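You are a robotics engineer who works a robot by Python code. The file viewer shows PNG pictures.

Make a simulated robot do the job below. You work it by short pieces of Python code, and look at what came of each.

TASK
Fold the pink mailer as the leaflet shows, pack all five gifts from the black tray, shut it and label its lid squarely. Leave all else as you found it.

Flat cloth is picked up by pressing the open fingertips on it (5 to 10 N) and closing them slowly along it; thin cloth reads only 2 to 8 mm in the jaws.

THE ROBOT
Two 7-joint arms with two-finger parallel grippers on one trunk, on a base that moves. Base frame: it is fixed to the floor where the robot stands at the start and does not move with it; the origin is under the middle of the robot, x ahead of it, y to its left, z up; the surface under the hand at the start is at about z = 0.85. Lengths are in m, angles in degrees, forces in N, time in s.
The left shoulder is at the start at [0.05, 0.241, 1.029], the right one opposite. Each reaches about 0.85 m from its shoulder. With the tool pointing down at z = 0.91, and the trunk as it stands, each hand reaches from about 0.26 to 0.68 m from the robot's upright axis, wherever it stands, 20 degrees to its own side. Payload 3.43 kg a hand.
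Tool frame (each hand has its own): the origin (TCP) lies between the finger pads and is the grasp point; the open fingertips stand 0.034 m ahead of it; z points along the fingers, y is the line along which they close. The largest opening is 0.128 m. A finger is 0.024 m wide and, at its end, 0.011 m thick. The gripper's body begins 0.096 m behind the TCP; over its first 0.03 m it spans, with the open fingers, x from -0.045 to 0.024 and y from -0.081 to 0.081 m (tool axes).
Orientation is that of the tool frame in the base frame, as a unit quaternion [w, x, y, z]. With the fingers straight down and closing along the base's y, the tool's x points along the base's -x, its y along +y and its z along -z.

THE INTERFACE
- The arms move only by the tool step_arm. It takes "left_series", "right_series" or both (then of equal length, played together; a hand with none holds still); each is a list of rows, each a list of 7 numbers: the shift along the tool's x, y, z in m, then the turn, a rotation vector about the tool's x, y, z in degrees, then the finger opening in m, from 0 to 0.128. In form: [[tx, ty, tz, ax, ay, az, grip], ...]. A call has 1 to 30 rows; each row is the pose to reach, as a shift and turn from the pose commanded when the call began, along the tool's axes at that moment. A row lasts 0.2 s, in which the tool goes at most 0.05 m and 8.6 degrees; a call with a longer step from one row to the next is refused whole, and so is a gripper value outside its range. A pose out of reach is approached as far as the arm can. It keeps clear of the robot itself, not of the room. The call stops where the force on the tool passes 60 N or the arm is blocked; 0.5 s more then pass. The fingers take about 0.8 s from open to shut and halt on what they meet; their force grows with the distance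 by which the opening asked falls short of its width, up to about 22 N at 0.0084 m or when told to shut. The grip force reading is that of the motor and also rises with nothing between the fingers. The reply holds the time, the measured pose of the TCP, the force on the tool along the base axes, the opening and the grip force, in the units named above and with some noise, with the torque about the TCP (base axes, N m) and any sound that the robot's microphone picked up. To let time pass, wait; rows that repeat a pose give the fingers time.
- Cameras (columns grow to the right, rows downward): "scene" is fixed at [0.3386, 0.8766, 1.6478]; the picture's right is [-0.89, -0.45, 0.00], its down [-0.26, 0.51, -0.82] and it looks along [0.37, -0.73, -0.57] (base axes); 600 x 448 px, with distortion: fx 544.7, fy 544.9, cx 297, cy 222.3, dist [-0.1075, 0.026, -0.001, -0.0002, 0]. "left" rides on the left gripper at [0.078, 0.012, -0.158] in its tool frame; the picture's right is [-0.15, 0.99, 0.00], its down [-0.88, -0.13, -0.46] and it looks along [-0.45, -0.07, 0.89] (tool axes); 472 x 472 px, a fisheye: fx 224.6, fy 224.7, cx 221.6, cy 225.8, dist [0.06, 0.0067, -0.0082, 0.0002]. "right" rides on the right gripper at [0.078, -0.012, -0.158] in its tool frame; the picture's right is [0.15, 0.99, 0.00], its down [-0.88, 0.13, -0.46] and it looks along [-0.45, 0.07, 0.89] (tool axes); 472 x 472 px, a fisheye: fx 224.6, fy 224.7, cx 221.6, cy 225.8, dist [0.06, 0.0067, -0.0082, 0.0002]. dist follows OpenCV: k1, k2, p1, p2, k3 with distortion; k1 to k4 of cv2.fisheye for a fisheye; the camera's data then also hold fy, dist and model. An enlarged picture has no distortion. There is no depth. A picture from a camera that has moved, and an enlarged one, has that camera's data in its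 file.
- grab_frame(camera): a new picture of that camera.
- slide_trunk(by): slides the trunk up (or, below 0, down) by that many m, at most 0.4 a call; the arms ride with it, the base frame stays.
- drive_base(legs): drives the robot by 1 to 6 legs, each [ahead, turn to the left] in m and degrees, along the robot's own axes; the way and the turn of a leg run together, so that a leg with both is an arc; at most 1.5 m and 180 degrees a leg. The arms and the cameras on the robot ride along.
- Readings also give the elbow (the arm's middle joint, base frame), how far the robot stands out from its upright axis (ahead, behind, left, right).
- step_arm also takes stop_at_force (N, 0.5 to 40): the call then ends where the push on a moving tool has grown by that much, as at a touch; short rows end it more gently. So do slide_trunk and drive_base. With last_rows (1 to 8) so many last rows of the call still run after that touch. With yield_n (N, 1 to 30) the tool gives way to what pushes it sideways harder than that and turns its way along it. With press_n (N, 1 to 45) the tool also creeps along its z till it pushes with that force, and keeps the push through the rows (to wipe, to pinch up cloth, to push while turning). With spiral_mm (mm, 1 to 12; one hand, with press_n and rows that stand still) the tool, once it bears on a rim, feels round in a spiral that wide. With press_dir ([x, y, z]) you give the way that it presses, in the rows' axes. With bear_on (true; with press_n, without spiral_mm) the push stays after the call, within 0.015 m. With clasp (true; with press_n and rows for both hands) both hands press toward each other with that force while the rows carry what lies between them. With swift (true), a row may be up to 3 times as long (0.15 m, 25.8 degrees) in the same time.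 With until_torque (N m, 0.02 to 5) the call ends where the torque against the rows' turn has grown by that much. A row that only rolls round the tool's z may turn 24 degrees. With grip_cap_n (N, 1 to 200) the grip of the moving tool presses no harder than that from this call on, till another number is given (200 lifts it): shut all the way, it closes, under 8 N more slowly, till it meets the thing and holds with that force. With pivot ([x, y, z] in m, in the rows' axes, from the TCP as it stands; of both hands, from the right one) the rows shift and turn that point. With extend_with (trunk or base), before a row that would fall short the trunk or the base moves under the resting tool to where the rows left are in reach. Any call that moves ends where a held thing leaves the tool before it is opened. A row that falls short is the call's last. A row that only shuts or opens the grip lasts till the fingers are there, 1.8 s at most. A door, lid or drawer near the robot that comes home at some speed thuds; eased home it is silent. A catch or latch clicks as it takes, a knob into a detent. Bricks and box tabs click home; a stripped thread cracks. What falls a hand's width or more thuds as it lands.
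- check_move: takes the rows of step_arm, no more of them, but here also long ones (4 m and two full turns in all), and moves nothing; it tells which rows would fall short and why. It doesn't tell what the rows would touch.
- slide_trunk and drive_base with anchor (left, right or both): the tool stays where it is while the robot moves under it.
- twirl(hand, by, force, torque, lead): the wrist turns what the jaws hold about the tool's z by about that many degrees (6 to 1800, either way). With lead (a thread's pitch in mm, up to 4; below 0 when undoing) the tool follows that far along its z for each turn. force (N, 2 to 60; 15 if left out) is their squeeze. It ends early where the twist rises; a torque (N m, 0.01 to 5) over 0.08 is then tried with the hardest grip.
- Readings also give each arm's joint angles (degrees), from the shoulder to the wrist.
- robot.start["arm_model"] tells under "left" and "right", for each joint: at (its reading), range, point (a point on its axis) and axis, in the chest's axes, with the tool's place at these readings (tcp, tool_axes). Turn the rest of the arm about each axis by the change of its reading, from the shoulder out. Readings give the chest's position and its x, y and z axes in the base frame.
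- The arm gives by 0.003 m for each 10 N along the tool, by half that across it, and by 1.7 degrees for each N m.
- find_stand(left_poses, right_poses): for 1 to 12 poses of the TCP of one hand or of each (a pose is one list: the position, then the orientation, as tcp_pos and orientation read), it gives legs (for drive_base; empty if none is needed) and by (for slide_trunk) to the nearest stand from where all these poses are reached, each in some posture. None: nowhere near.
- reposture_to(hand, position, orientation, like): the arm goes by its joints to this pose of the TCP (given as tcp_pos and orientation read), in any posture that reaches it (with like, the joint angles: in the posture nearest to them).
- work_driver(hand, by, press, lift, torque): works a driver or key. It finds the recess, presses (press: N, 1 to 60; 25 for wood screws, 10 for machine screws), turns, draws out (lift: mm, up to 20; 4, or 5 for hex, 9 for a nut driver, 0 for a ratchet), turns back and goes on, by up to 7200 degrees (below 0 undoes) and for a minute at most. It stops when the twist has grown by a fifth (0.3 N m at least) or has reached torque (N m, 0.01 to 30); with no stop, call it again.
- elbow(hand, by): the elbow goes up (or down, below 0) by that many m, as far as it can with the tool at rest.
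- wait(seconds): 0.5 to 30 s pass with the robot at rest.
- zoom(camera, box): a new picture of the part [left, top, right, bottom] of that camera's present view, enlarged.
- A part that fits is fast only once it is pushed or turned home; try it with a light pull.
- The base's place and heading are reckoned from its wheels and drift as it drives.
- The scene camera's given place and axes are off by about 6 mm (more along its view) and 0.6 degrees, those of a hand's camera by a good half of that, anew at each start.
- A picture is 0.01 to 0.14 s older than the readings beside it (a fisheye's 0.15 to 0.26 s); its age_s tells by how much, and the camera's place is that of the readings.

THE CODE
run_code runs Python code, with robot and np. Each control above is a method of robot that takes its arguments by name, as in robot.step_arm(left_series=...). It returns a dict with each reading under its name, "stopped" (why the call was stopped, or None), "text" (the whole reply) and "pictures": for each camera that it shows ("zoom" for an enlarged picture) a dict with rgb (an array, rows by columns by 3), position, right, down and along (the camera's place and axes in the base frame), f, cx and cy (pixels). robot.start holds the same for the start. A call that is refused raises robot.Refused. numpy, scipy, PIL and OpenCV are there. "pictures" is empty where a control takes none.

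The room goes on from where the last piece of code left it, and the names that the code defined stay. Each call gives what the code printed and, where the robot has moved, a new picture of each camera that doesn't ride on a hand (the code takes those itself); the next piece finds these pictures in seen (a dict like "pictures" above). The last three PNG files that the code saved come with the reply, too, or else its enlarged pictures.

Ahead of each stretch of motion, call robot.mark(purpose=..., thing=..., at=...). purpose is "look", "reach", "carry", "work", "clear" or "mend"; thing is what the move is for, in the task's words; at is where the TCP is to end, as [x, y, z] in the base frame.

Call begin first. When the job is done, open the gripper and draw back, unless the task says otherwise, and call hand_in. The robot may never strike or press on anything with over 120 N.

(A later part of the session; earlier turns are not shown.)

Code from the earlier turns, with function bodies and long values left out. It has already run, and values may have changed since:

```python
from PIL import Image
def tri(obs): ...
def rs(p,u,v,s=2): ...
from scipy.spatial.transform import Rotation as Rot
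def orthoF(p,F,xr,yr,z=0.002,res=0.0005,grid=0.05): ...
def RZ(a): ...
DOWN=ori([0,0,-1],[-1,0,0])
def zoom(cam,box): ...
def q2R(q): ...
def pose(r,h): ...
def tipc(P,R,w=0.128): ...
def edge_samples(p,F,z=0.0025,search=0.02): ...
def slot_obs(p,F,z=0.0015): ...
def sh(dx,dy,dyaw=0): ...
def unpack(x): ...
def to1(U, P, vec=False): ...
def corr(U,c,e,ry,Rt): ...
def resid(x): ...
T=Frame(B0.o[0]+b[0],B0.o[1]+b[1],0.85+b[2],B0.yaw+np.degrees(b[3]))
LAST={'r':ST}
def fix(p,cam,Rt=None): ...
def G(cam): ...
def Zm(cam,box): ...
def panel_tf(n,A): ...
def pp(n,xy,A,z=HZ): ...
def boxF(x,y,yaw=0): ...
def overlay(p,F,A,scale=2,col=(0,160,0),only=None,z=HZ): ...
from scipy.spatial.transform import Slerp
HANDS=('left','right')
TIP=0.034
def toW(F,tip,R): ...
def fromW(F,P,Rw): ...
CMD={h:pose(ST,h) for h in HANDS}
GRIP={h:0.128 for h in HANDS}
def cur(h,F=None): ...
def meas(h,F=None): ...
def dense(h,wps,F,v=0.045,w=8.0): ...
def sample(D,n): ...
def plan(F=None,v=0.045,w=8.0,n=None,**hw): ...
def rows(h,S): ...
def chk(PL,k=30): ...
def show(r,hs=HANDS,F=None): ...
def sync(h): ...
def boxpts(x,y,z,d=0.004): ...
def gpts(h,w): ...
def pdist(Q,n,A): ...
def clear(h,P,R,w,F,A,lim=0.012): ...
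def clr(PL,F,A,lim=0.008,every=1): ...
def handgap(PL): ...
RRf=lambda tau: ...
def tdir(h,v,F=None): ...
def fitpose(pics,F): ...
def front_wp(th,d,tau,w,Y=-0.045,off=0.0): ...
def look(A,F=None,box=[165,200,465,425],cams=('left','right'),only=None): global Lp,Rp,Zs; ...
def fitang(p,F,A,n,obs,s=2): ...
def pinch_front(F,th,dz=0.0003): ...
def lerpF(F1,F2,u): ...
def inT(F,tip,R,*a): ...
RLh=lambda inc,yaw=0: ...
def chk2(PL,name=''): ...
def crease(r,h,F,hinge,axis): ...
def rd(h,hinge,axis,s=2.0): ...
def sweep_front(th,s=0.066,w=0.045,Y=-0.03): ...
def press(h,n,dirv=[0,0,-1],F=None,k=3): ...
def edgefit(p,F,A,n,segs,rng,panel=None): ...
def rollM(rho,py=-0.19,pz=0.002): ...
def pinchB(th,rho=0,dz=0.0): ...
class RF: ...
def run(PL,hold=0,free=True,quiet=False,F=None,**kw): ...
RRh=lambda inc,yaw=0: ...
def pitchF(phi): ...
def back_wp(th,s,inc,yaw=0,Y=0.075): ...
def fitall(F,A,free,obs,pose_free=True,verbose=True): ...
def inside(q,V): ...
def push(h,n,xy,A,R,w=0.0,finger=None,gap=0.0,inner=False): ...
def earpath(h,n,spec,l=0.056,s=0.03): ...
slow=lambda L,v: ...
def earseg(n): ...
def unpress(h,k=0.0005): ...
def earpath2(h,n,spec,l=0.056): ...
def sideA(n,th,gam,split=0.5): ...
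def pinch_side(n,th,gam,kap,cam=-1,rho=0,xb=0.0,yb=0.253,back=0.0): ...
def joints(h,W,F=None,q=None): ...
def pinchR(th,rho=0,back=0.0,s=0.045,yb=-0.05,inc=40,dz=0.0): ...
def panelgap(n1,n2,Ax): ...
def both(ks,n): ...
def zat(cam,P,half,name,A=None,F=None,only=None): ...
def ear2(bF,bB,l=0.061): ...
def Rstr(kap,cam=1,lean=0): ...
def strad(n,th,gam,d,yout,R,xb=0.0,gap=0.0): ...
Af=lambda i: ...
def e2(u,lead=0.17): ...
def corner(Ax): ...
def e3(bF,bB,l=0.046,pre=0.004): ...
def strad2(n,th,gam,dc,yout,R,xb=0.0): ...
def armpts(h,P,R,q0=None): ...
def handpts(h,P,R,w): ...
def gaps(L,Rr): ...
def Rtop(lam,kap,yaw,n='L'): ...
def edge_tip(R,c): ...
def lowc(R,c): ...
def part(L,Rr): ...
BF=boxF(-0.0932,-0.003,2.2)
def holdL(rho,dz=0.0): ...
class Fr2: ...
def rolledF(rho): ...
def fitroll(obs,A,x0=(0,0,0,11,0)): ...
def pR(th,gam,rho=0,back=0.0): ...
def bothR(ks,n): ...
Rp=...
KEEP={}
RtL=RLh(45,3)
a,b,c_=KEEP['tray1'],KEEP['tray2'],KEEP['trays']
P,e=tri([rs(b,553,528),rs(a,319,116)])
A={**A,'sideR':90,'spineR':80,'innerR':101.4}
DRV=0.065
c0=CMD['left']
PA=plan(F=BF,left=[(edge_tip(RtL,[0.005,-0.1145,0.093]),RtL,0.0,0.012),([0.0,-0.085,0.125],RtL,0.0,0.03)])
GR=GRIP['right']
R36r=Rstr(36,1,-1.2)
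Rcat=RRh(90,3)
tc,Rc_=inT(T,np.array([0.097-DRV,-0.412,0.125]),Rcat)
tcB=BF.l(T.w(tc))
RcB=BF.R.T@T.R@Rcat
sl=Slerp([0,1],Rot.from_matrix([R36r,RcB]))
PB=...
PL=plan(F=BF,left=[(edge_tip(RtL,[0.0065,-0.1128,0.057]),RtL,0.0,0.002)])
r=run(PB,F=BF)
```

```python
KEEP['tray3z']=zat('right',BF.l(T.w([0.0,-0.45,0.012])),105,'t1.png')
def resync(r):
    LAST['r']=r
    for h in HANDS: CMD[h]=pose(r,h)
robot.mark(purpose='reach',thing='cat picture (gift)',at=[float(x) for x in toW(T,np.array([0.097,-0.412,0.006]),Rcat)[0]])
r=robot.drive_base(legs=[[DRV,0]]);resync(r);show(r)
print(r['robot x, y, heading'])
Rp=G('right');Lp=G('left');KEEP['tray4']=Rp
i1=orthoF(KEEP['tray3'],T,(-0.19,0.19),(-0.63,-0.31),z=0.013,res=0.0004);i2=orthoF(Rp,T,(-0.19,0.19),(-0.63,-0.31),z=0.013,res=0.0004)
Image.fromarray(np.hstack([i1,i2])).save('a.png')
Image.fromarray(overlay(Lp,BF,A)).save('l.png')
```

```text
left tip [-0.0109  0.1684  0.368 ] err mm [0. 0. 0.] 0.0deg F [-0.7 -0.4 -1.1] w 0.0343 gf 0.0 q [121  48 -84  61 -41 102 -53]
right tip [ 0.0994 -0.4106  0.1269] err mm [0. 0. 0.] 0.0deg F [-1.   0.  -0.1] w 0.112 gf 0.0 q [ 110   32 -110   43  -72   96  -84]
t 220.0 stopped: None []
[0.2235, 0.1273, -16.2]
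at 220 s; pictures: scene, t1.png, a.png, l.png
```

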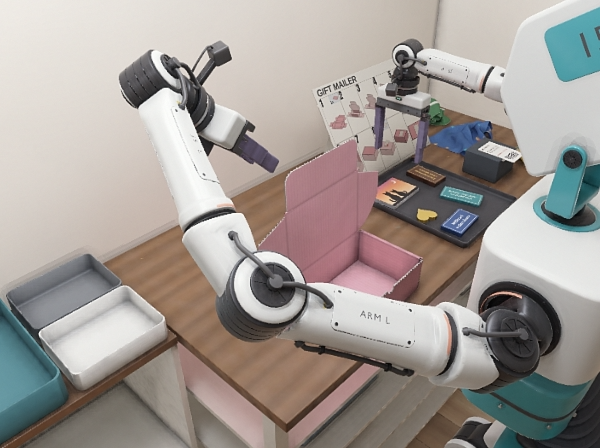

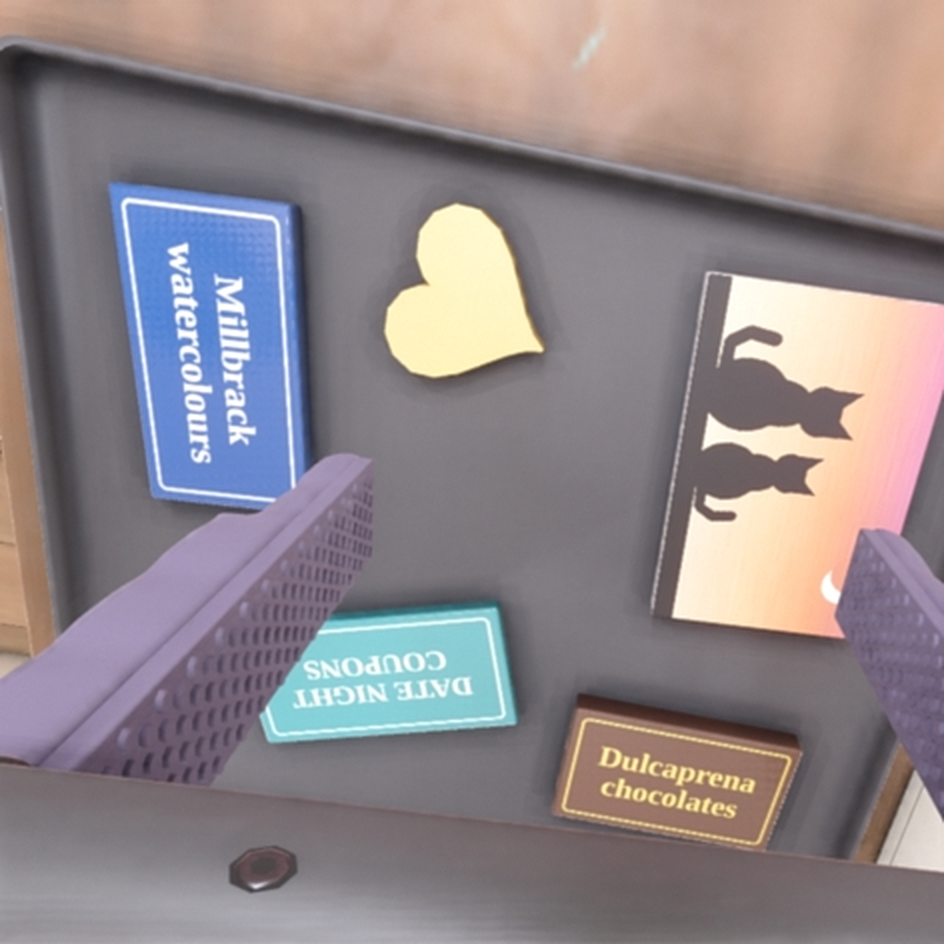

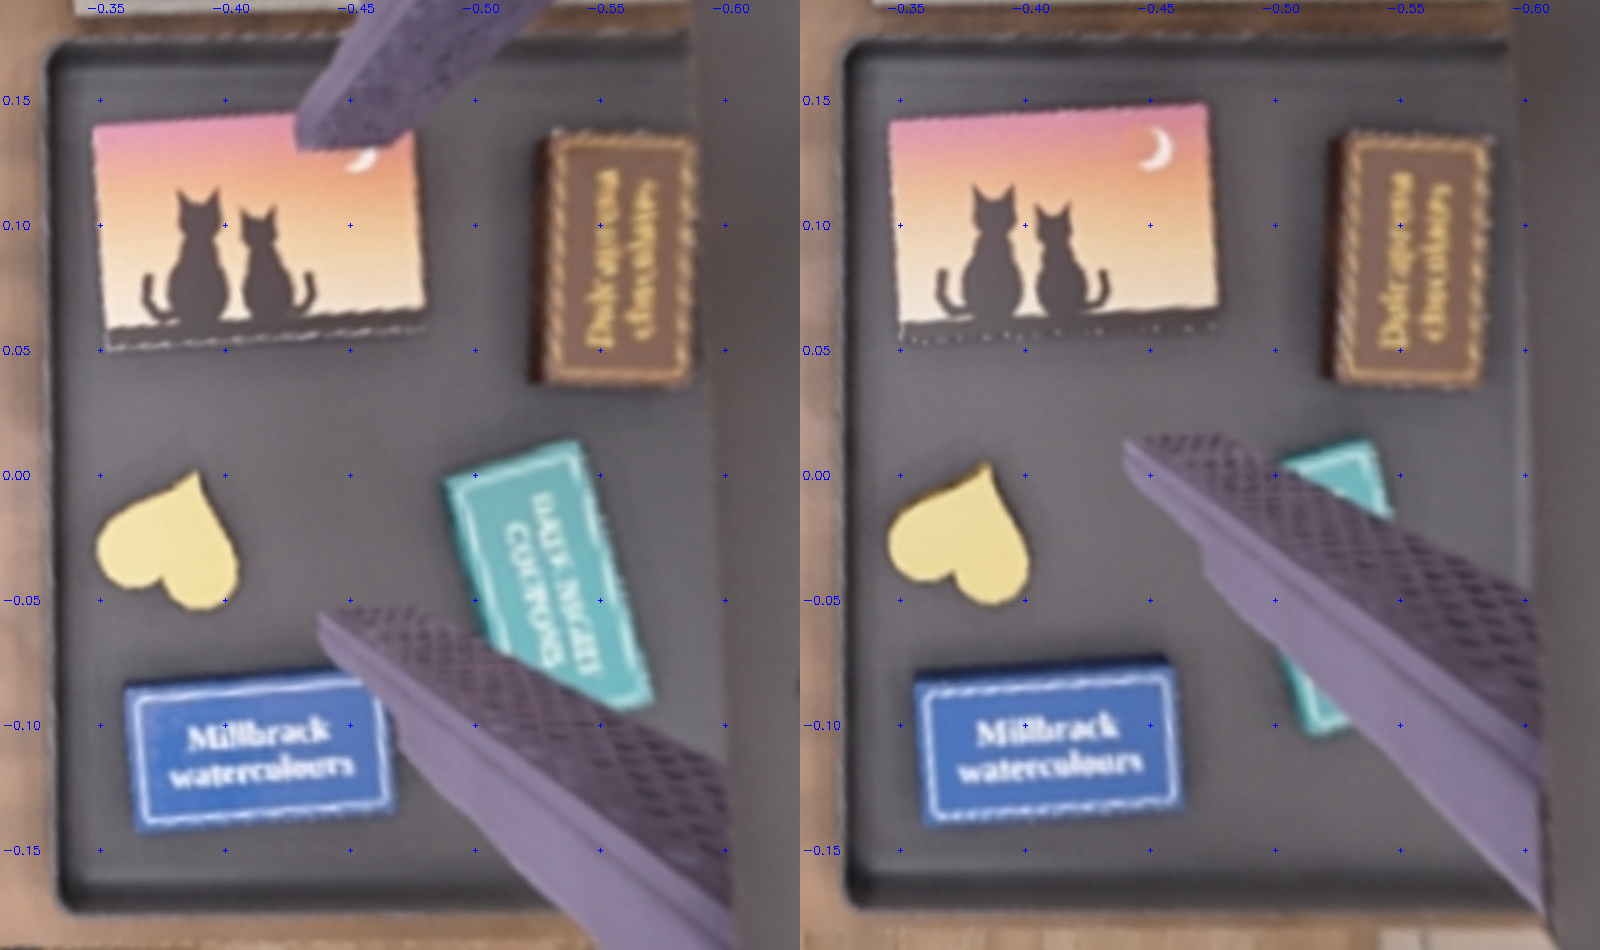

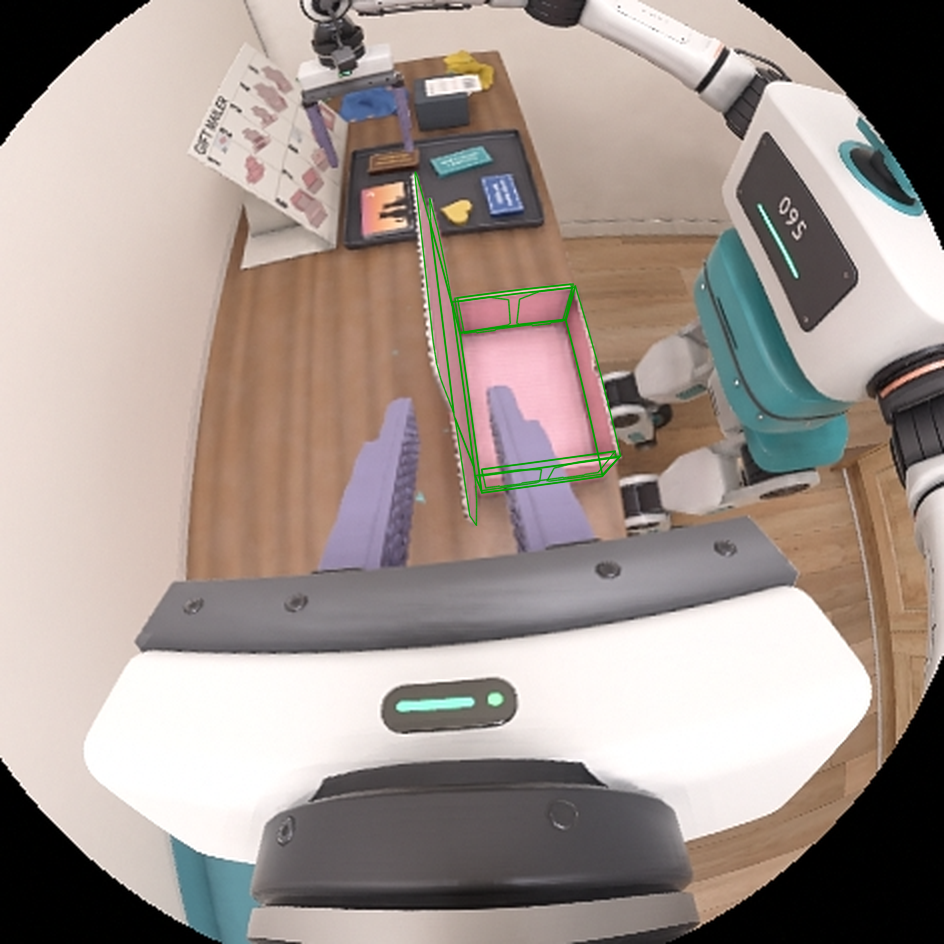

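```python
GIFT={'cat':([0.1003,-0.4116],3.3,0.088),'wat':([-0.108,-0.410],4.5,0.058),'cho':([0.0855,-0.553],-2,0.059),'cou':([-0.0455,-0.528],16,0.057)}
Rcat=RRh(90,3.3)
PL=plan(F=T,right=[([0.1003,-0.4116,0.028],Rcat,0.101,0.035)])
r=run(PL,F=T,quiet=True);show(r,['right'])
z=zat('right',BF.l(T.w([0.1,-0.41,0.012])),110,'a.png')
im=orthoF(z,T,(0.03,0.19),(-0.49,-0.33),z=0.013,res=0.0002,grid=0.02);Image.fromarray(im).save('b.png')
```

```text
right tip [ 0.0998 -0.4108  0.0281] err mm [-0.2  0.3  0. ] 0.4deg F [ 0.2 -0.9 -0.1] w 0.1013 gf 0.0 q [ 101   36 -110   50  -74   85  -81]
t 221.1 stopped: None ["right joints allow a turn about the tool's z of: [260.0, -90.0]"]
at 221 s; pictures: scene, a.png, b.png
```

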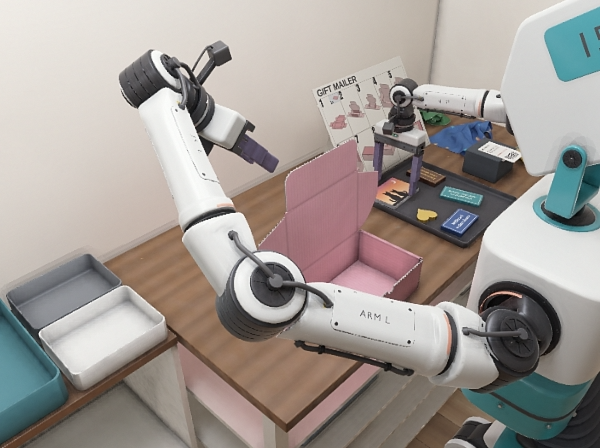

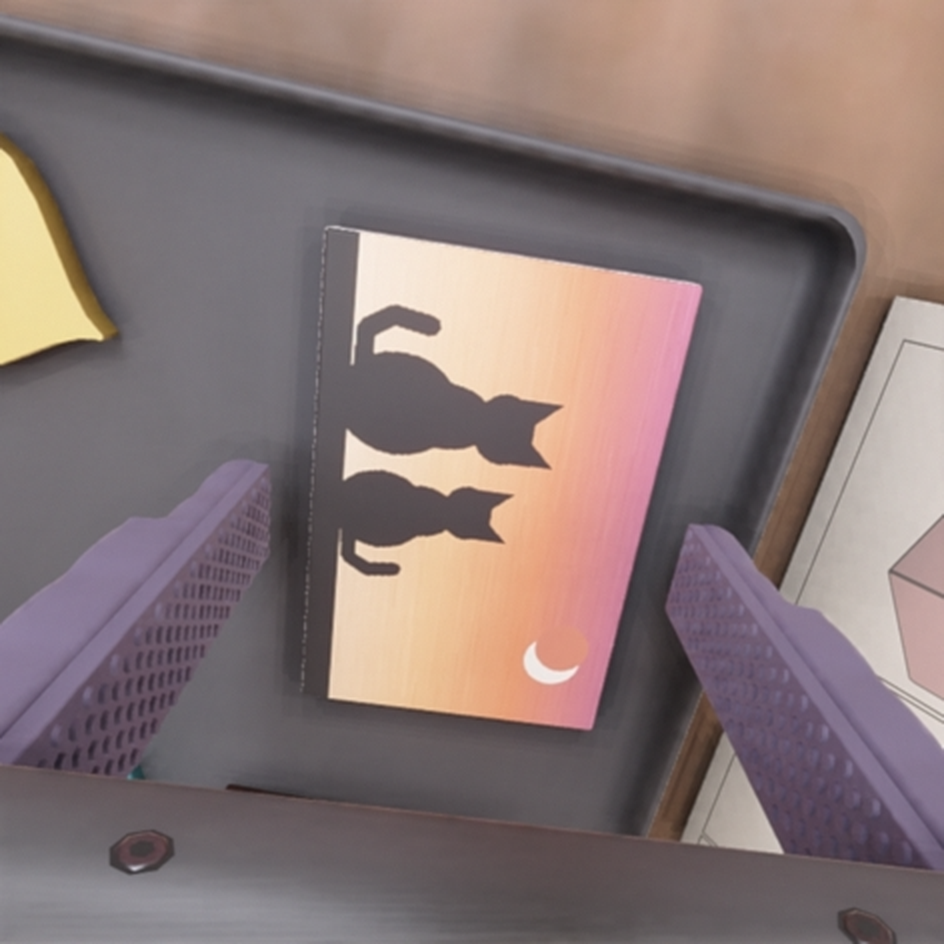

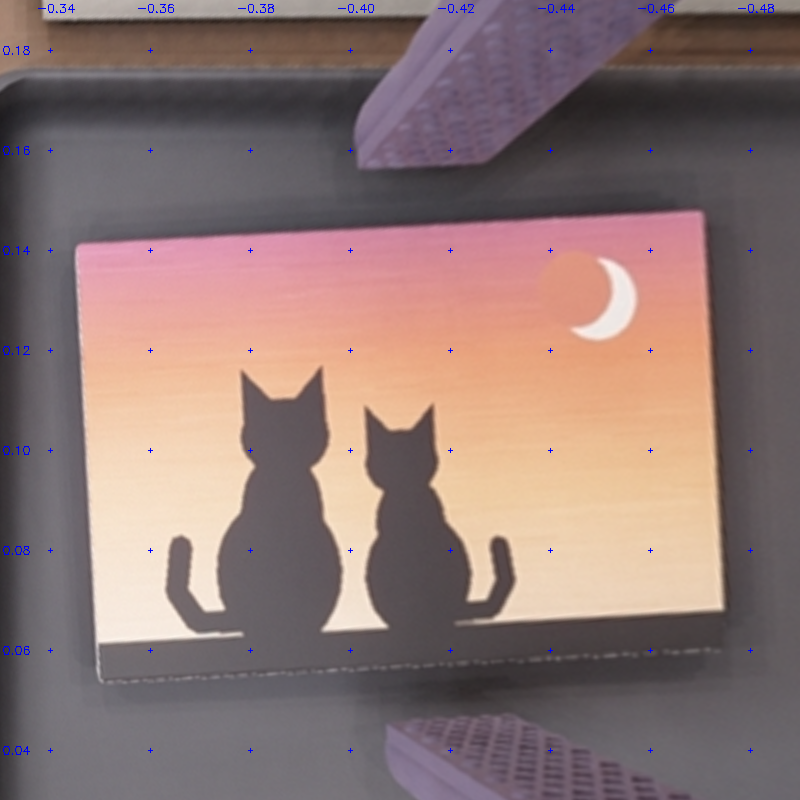

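```python
PL=plan(F=T,right=[([0.1009,-0.4103,0.012],Rcat,0.101,0.008),([0.1009,-0.4103,-0.001],Rcat,0.101,0.002)])
r=run(PL,F=T,free=False,stop_at_force=2.5,quiet=True);show(r,['right'])
t,R=meas('right',T);ZF=t[2];print('floor',ZF)
S=[(*toW(T,np.array([0.1009,-0.4103,ZF+0.0015]),Rcat),0.0)]*4
r=run({'right':S},F=T,free=False,grip_cap_n=15,quiet=True);show(r,['right'])
z=zat('right',BF.l(T.w([0.1,-0.41,0.012])),110,'a.png')
```

```text
right tip [ 0.1009 -0.4098  0.0023] err mm [0.  0.1 0. ] 0.4deg F [-0.2 -0.5  0.3] w 0.1013 gf 0.3 q [  99   35 -110   50  -74   83  -81]
t 223.7 stopped: stopped in row 9 (right hand): the force on the tool changed by as much as was asked; the commanded pose now lies on the row's line, as far along as the tool got ["right joints allow a turn about the tool's z of: [260.0, -90.0]", "stopped in row 9 (right hand): the force on the tool changed by as much as was asked; the commanded pose now lies on the row's line, as far along as the tool got"]
floor 0.002298201589460147
right tip [ 0.1013 -0.4119  0.0034] err mm [ 0.4 -1.6 -0.4] 0.3deg F [ 0.2 -0.3  1.4] w 0.0819 gf 9.2 q [  99   35 -110   50  -74   83  -81]
t 225.6 stopped: None ["right joints allow a turn about the tool's z of: [260.0, -90.0]"]
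at 226 s; pictures: scene, a.png
```

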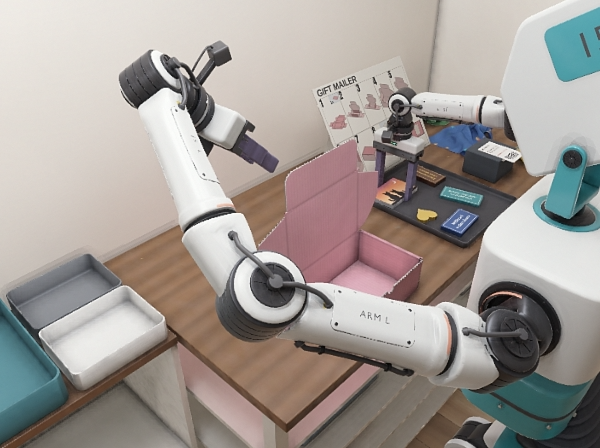

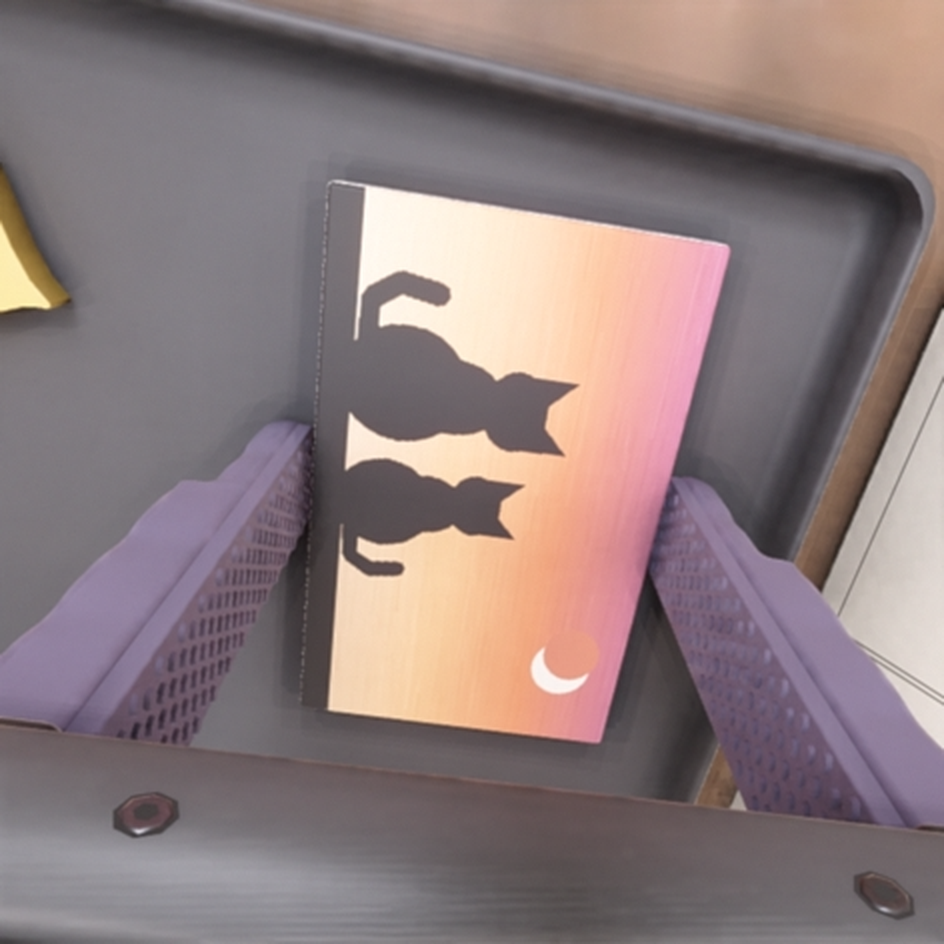

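```python
def TB(t,R): return BF.l(T.w(np.array(t,float))),BF.R.T@T.R@R
def giftgap(PL,half,names=('lid','flapR','tuck','back','front','sideR','spineR','innerR','innerL')):
    Q=boxpts((-half[0],half[0]),(-half[1],half[1]),(TIP-0.016,TIP+0.002),0.01);o=[]
    for P,R,w in PL['right']:
        q=BF.l(Q@R.T+P);o.append(min((round(1000*pdist(q,n,A)),n) for n in names))
    print(o)
t0,R0=cur('right',BF);sl=Slerp([0,1],Rot.from_matrix([R0,DOWN]))
PL=plan(F=BF,right=[(t0+[0,0,0.012],R0,0.0,0.012),(t0+[-0.03,0.01,0.07],sl(0.12).as_matrix(),0.0),([0.0,-0.25,0.118],sl(0.62).as_matrix(),0.0),([-0.002,-0.08,0.118],sl(0.97).as_matrix(),0.0),([0.002,0.04,0.112],DOWN,0.0)])
PLc={'right':[(P,R,0.085) for P,R,g in PL['right']]};clr(PLc,BF,A,0.01);giftgap(PL,(0.064,0.044));handgap(PLc);chk2(PL)
```

```text
[(207, 'flapR'), (184, 'flapR'), (157, 'flapR'), (119, 'flapR'), (84, 'flapR'), (67, 'flapR'), (69, 'flapR'), (63, 'flapR'), (29, 'flapR'), (10, 'flapR'), (14, 'lid'), (19, 'lid'), (20, 'lid'), (19, 'lid'), (18, 'lid')]
hand gap mm [481 466 446 422 401 386 377 351 313 273 236 195 157 123  82]
 15 ['every row is in reach']
at 226 s; pictures: scene
```

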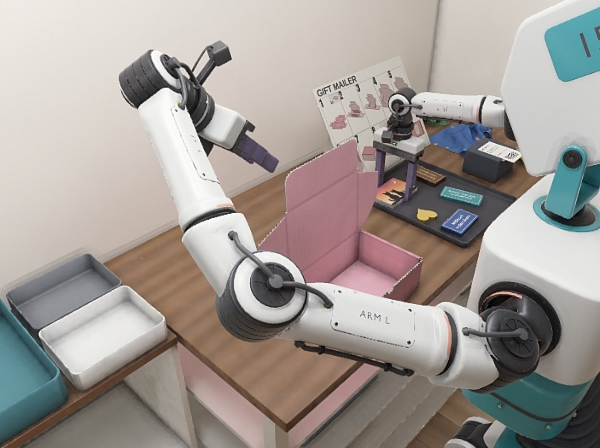

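```python
PL=plan(F=BF,right=[(t0+[0,0,0.012],R0,0.0,0.012),(t0+[-0.03,0.01,0.07],sl(0.12).as_matrix(),0.0),([-0.018,-0.25,0.118],sl(0.64).as_matrix(),0.0),([-0.015,-0.08,0.118],sl(0.97).as_matrix(),0.0),([0.002,0.04,0.108],DOWN,0.0)])
robot.mark(purpose='carry',thing='cat picture (gift) into the pink mailer',at=[float(x) for x in toW(BF,np.array([0.003,0.04,0.004]),DOWN)[0]])
r=run(PL,F=BF)
look(A,cams=('right','left'),box=None)
```

```text
left tip [0.0887 0.1676 0.3683] err mm [-0.2 -0.5  0.3] 0.2deg F [-0.1 -0.4  1.4] w 0.0343 gf 0.1 q [120  48 -84  61 -41 102 -53]
right tip [0.0054 0.0391 0.1083] err mm [ 1.3 -0.4  0.1] 0.2deg F [-0.1 -0.2 -1.1] w 0.0757 gf 11.4 q [ 110   -3  -95   78  -69   89 -103]
t 229.1 stopped: None ["right joints allow a turn about the tool's z of: [240.0, -70.0]"]
at 229 s; pictures: scene, l.png, r.png
```

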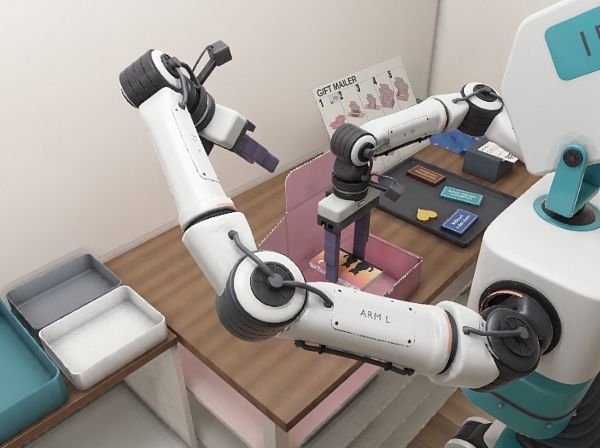

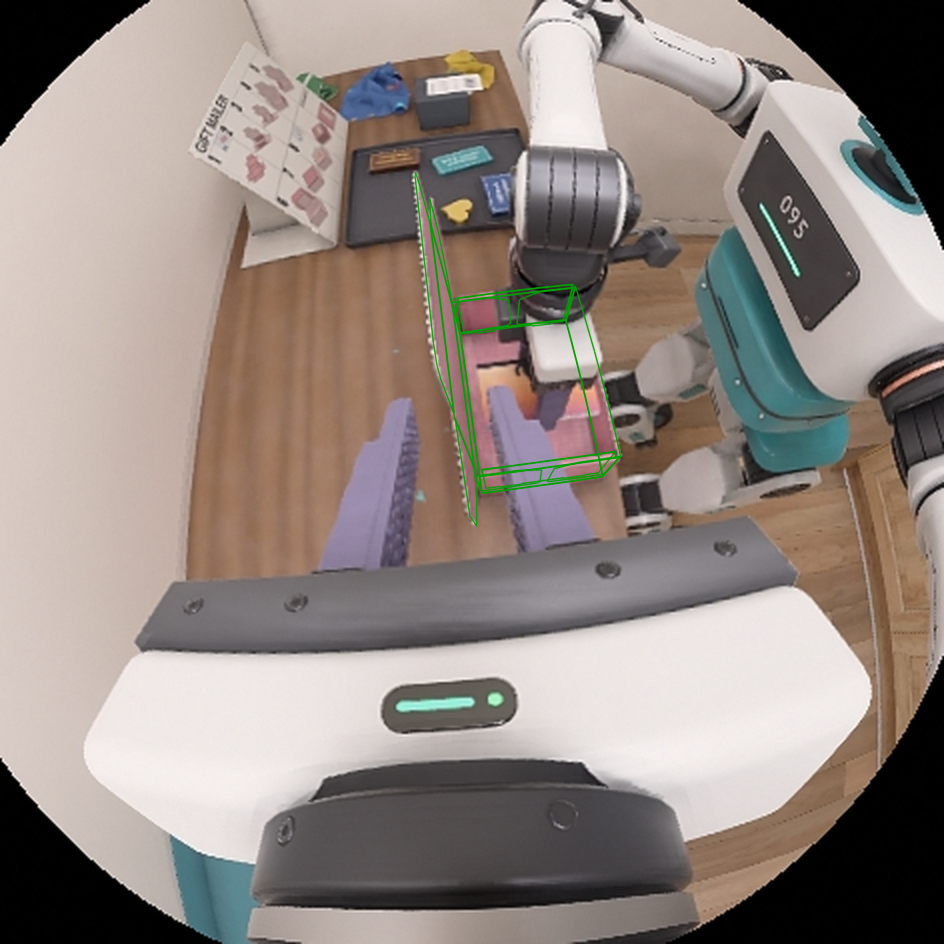

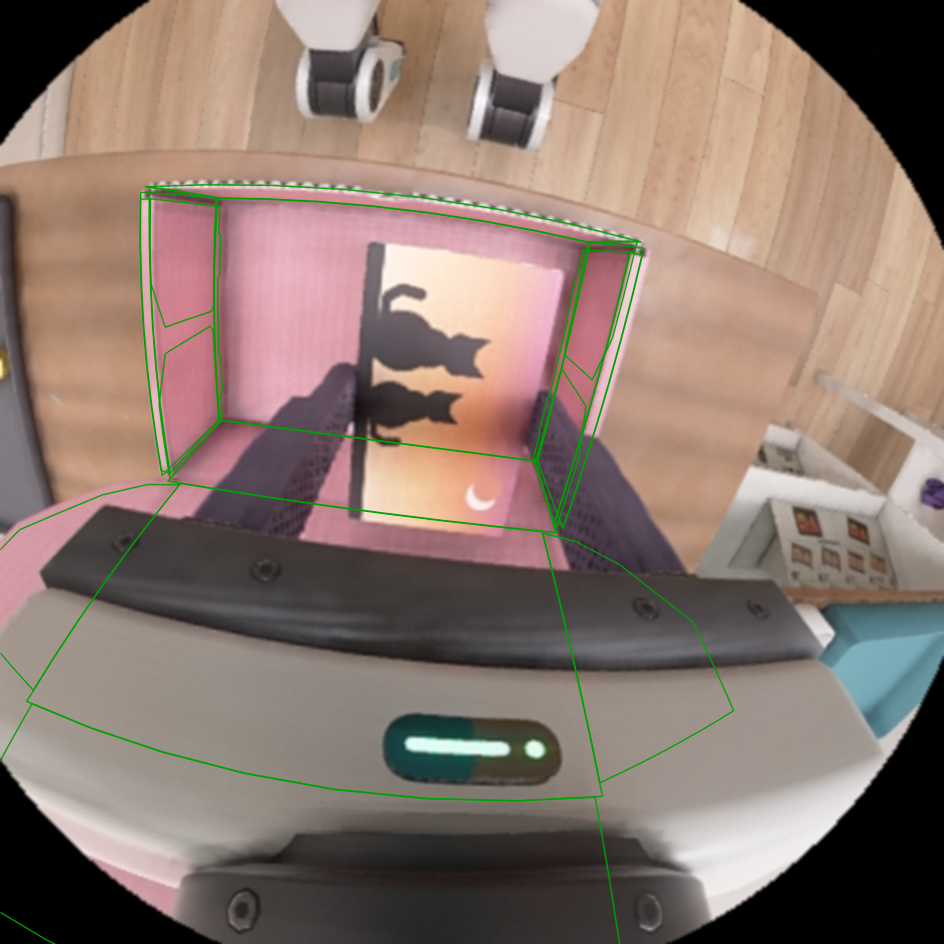

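```python
PL=plan(F=BF,right=[([0.003,0.04,0.014],DOWN,0.0,0.035),([0.003,0.04,0.0042],DOWN,0.0,0.005)])
r=run(PL,F=BF,free=False,quiet=True);show(r,['right'],BF)
r=run({'right':[(*CMD['right'],0.097)]},F=BF,free=False,quiet=True)
Rw=RRh(66,4.5)
tw,RwB=TB([-0.108,-0.410+0.0049,0.034],Rw)
sl=Slerp([0,1],Rot.from_matrix([DOWN,RwB]))
PL=plan(F=BF,right=[([0.002,0.04,0.03],DOWN,0.097,0.03),([0.0,0.035,0.108],DOWN,0.095),([-0.015,-0.14,0.118],sl(0.38).as_matrix(),0.08),([-0.025,-0.33,0.10],sl(0.88).as_matrix(),0.076),(tw,RwB,0.076)])
clr(PL,BF,A,0.008);chk2(PL)
robot.mark(purpose='reach',thing='watercolours (gift)',at=[float(x) for x in PL['right'][-1][0]])
r=run(PL,F=BF,quiet=True);show(r,['right'])
z=zat('right',BF.l(T.w([-0.108,-0.41,0.012])),100,'a.png')
im=orthoF(z,T,(-0.19,-0.03),(-0.49,-0.33),z=0.016,res=0.0002,grid=0.02);Image.fromarray(im).save('b.png')
look(A,cams=('left',),box=None)
```

```text
right tip [0.0021 0.0397 0.0033] err mm [-0.9 -0.3 -0.9] 0.2deg F [-1.4  0.6 -0.3] w 0.0757 gf 12.0 q [ 102   -3 -103   82  -76   78 -100]
t 230.4 stopped: None ["right joints allow a turn about the tool's z of: [250.0, -70.0]"]
 15 ['every row is in reach']
right tip [-0.1091 -0.4062  0.0332] err mm [-0.5 -0.3 -0.3] 0.4deg F [ 0.4  0.2 -0.2] w 0.0768 gf 0.0 q [ 105   81 -106  100  -64   84  -78]
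t 234.7 stopped: None ["right joints allow a turn about the tool's z of: [250.0, -90.0]"]
at 235 s; pictures: scene, a.png, b.png, l.png
```

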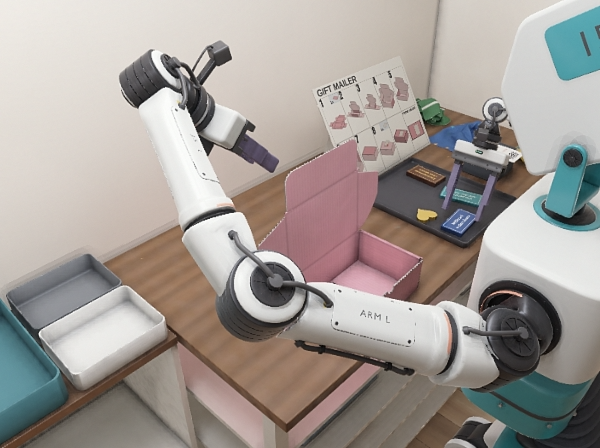

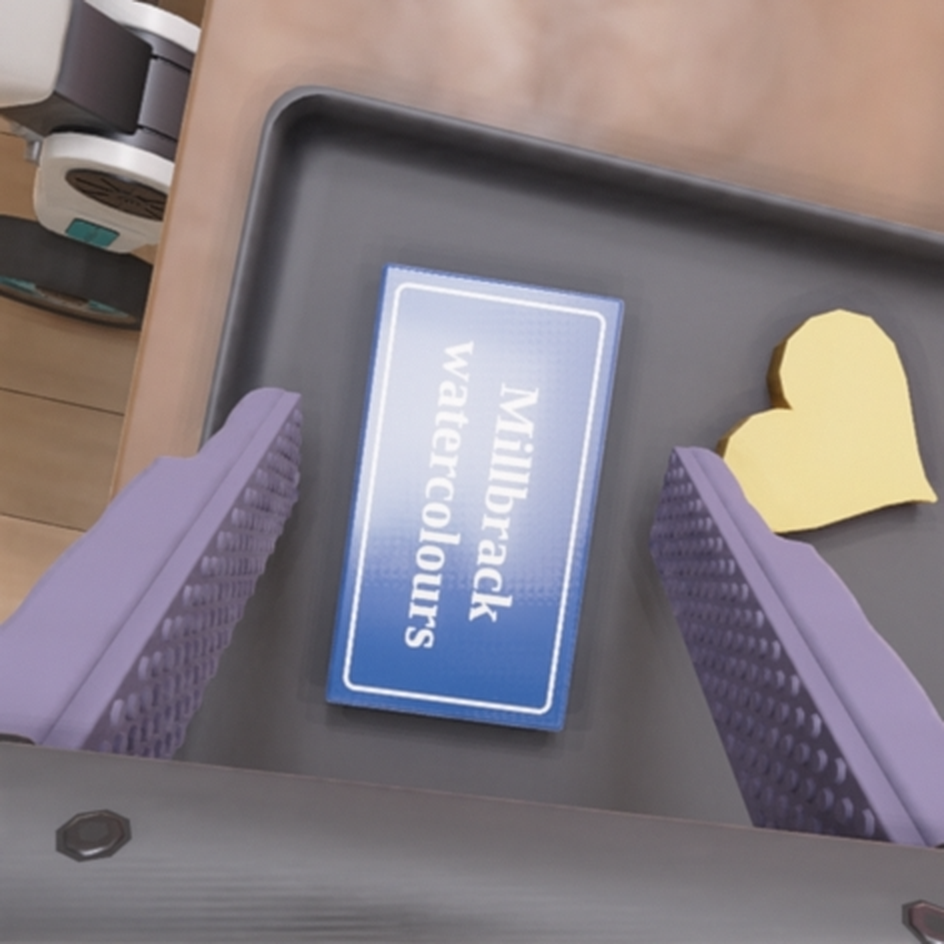

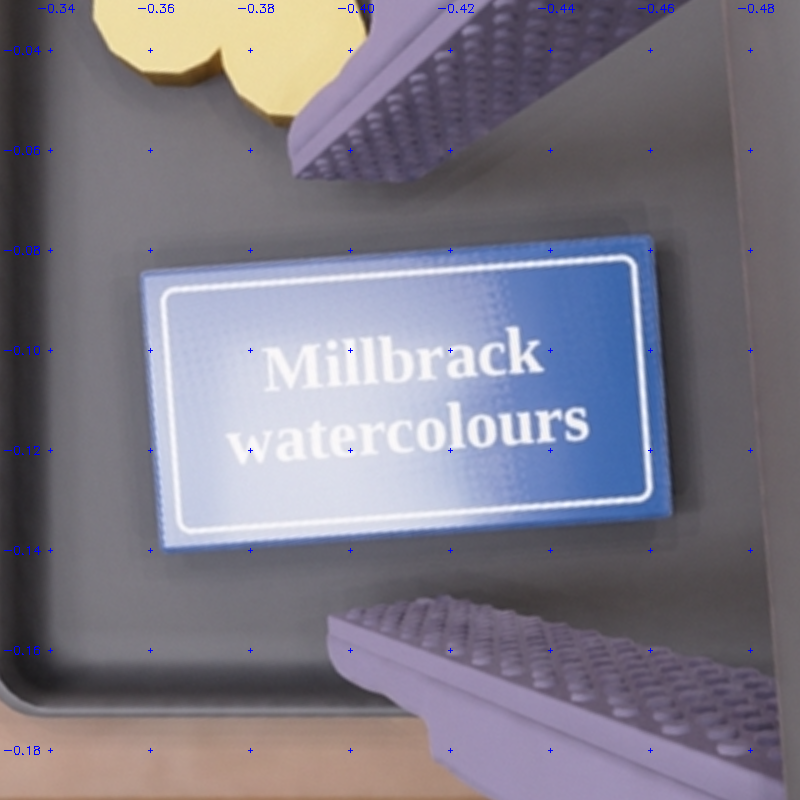

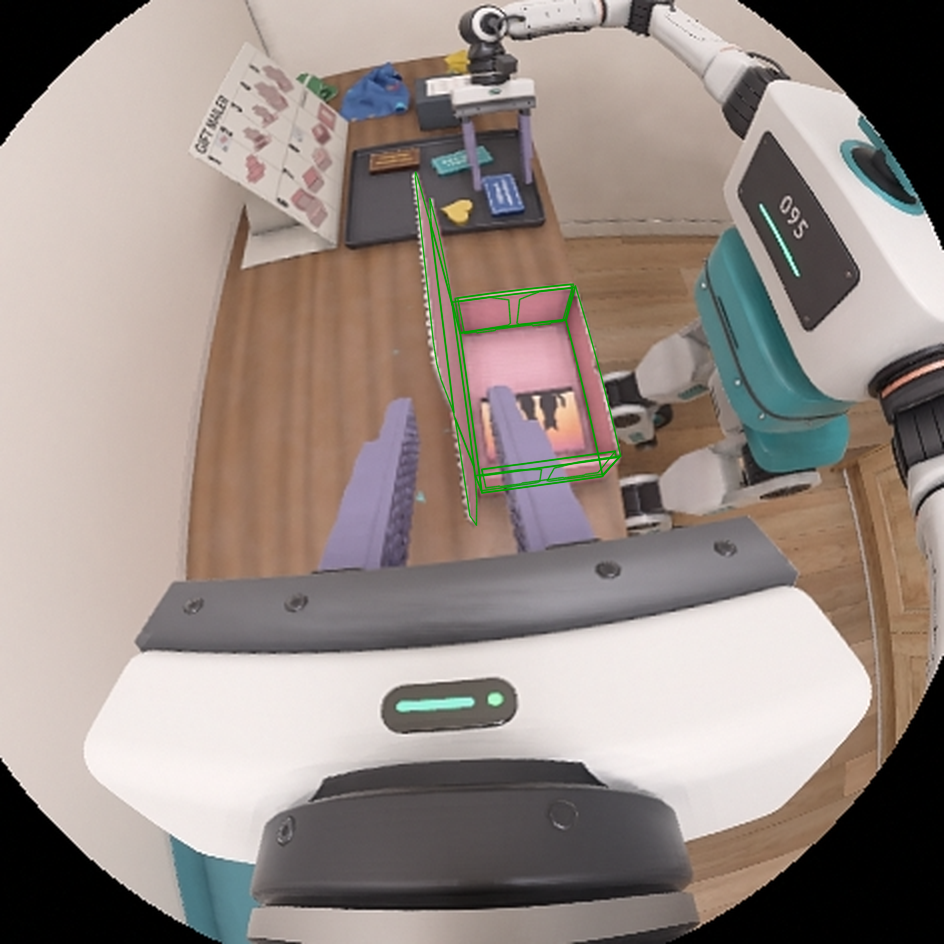

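```python
R24=Rstr(24)
def grip_at(t,R,w,cap=14):
    PL=plan(F=T,right=[(np.array(t)+[0,0,0.008],R,w,0.02),(t,R,w,0.008)])
    r=run(PL,F=T,free=False,quiet=True)
    r=run({'right':[(*CMD['right'],0.0)]},F=T,free=False,quiet=True,grip_cap_n=cap);show(r,['right']);return r
Rw=RRh(66,4.0)
r=grip_at([-0.1088,-0.406,0.0086],Rw,0.072)
if 0.04<r['right_width']<0.062:
    t0,R0=cur('right',BF);sl=Slerp([0,1],Rot.from_matrix([R0,R24]))
    PL=plan(F=BF,right=[(t0+[0,0,0.012],R0,0.0,0.012),(t0+[0.01,0.03,0.075],sl(0.2).as_matrix(),0.0),([0.005,-0.24,0.122],sl(0.62).as_matrix(),0.0),([0.012,-0.10,0.12],sl(0.97).as_matrix(),0.0),([0.016,-0.055,0.10],R24,0.0,0.035)])
    PLc={'right':[(P,R,0.056) for P,R,g in PL['right']]};clr(PLc,BF,A,0.012);giftgap(PL,(0.052,0.028));chk2(PL)
    z=zat('right',BF.l(T.w([-0.108,-0.41,0.012])),100,'a.png')
```

```text
right tip [-0.1089 -0.4054  0.0087] err mm [-0.1  0.6  0.1] 0.3deg F [ 0.6 -1.  -0.9] w 0.0574 gf 13.1 q [ 102   82 -107  101  -65   79  -78]
t 236.9 stopped: None ["right joints allow a turn about the tool's z of: [250.0, -90.0]"]
[(218, 'flapR'), (196, 'flapR'), (176, 'flapR'), (154, 'flapR'), (129, 'flapR'), (105, 'flapR'), (80, 'flapR'), (58, 'flapR'), (39, 'flapR'), (26, 'flapR'), (18, 'sideR'), (10, 'innerR'), (3, 'innerR'), (21, 'lid')]
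 14 ['every row is in reach']
at 237 s; pictures: scene, a.png
```

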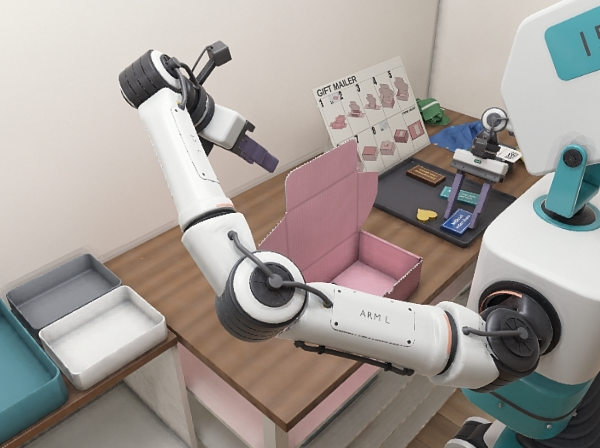

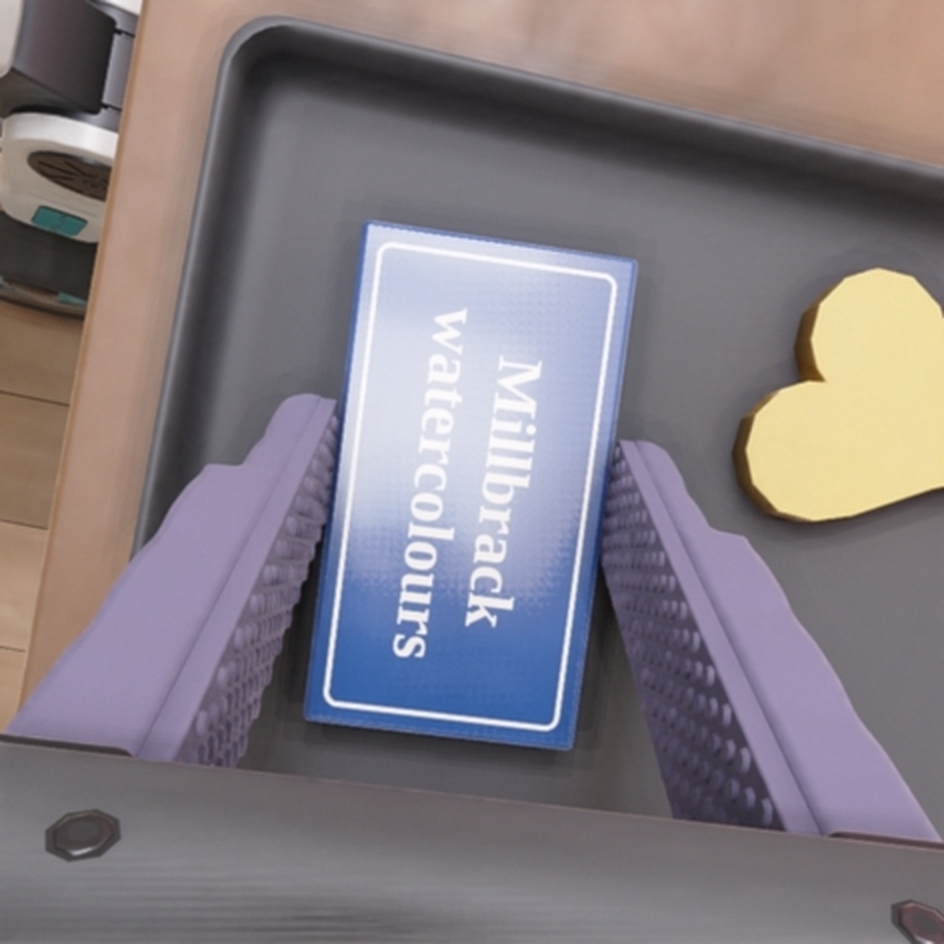

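```python
def place(PLc,t,R,wopen,thing):
    robot.mark(purpose='carry',thing=thing+' into the pink mailer',at=[float(x) for x in toW(BF,np.array(t),R)[0]])
    c0=CMD['right'];CMD['right']=PLc['right'][-1][:2]
    P2=plan(F=BF,right=[(np.array(t)+[0,0,0.010],R,0.0,0.035),(t,R,0.0,0.005)]);CMD['right']=c0
    r=run({'right':PLc['right']+P2['right']},F=BF,free=False,quiet=True);show(r,['right'],BF)
    if r['stopped']: return None
    p=G('right')
    r=run({'right':[(*CMD['right'],wopen)]},F=BF,free=False,quiet=True);return p
p=place(PL,[0.017,-0.055,0.009],R24,0.069,'watercolours (gift)')
Image.fromarray(overlay(p,BF,A)).save('r.png')
Rc_=RZ(-2)@R24;tc,RcB=TB([0.0855+0.005,-0.553,0.036],Rc_)
PL=plan(F=BF,right=[([0.015,-0.055,0.035],R24,0.069,0.03),([0.008,-0.058,0.112],R24,0.069),([0.005,-0.22,0.12],R24,0.074),(tc+[-0.03,0.06,0.05],RcB,0.076),(tc,RcB,0.076)])
clr(PL,BF,A,0.008);chk2(PL)
robot.mark(purpose='reach',thing='chocolates (gift)',at=[float(x) for x in PL['right'][-1][0]])
r=run(PL,F=BF,quiet=True);show(r,['right'])
z=zat('right',BF.l(T.w([0.085,-0.553,0.012])),100,'a.png')
im=orthoF(z,T,(0.005,0.165),(-0.635,-0.475),z=0.018,res=0.0002,grid=0.02);Image.fromarray(im).save('b.png')
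```

```text
right tip [ 0.0176 -0.0535  0.0092] err mm [0.6 1.5 0.2] 0.4deg F [ 0.6 -0.7 -0.6] w 0.0574 gf 13.1 q [ 111   12 -112  116 -103   70  105]
t 241.2 stopped: None ["right joints allow a turn about the tool's z of: [70.0, -280.0]"]
right 0 ['f+-spineR 7', 'f+-innerR 7']
 15 ['every row is in reach']
right tip [ 0.0898 -0.5512  0.0356] err mm [-0.4  0.8 -0.2] 0.3deg F [ 0.3 -0.1 -0.2] w 0.0841 gf 0.1 q [ 108   66 -114   75  -85   62   10]
t 245.7 stopped: None ["right joints allow a turn about the tool's z of: [160.0, -180.0]"]
at 246 s; pictures: scene, r.png, a.png, b.png
```

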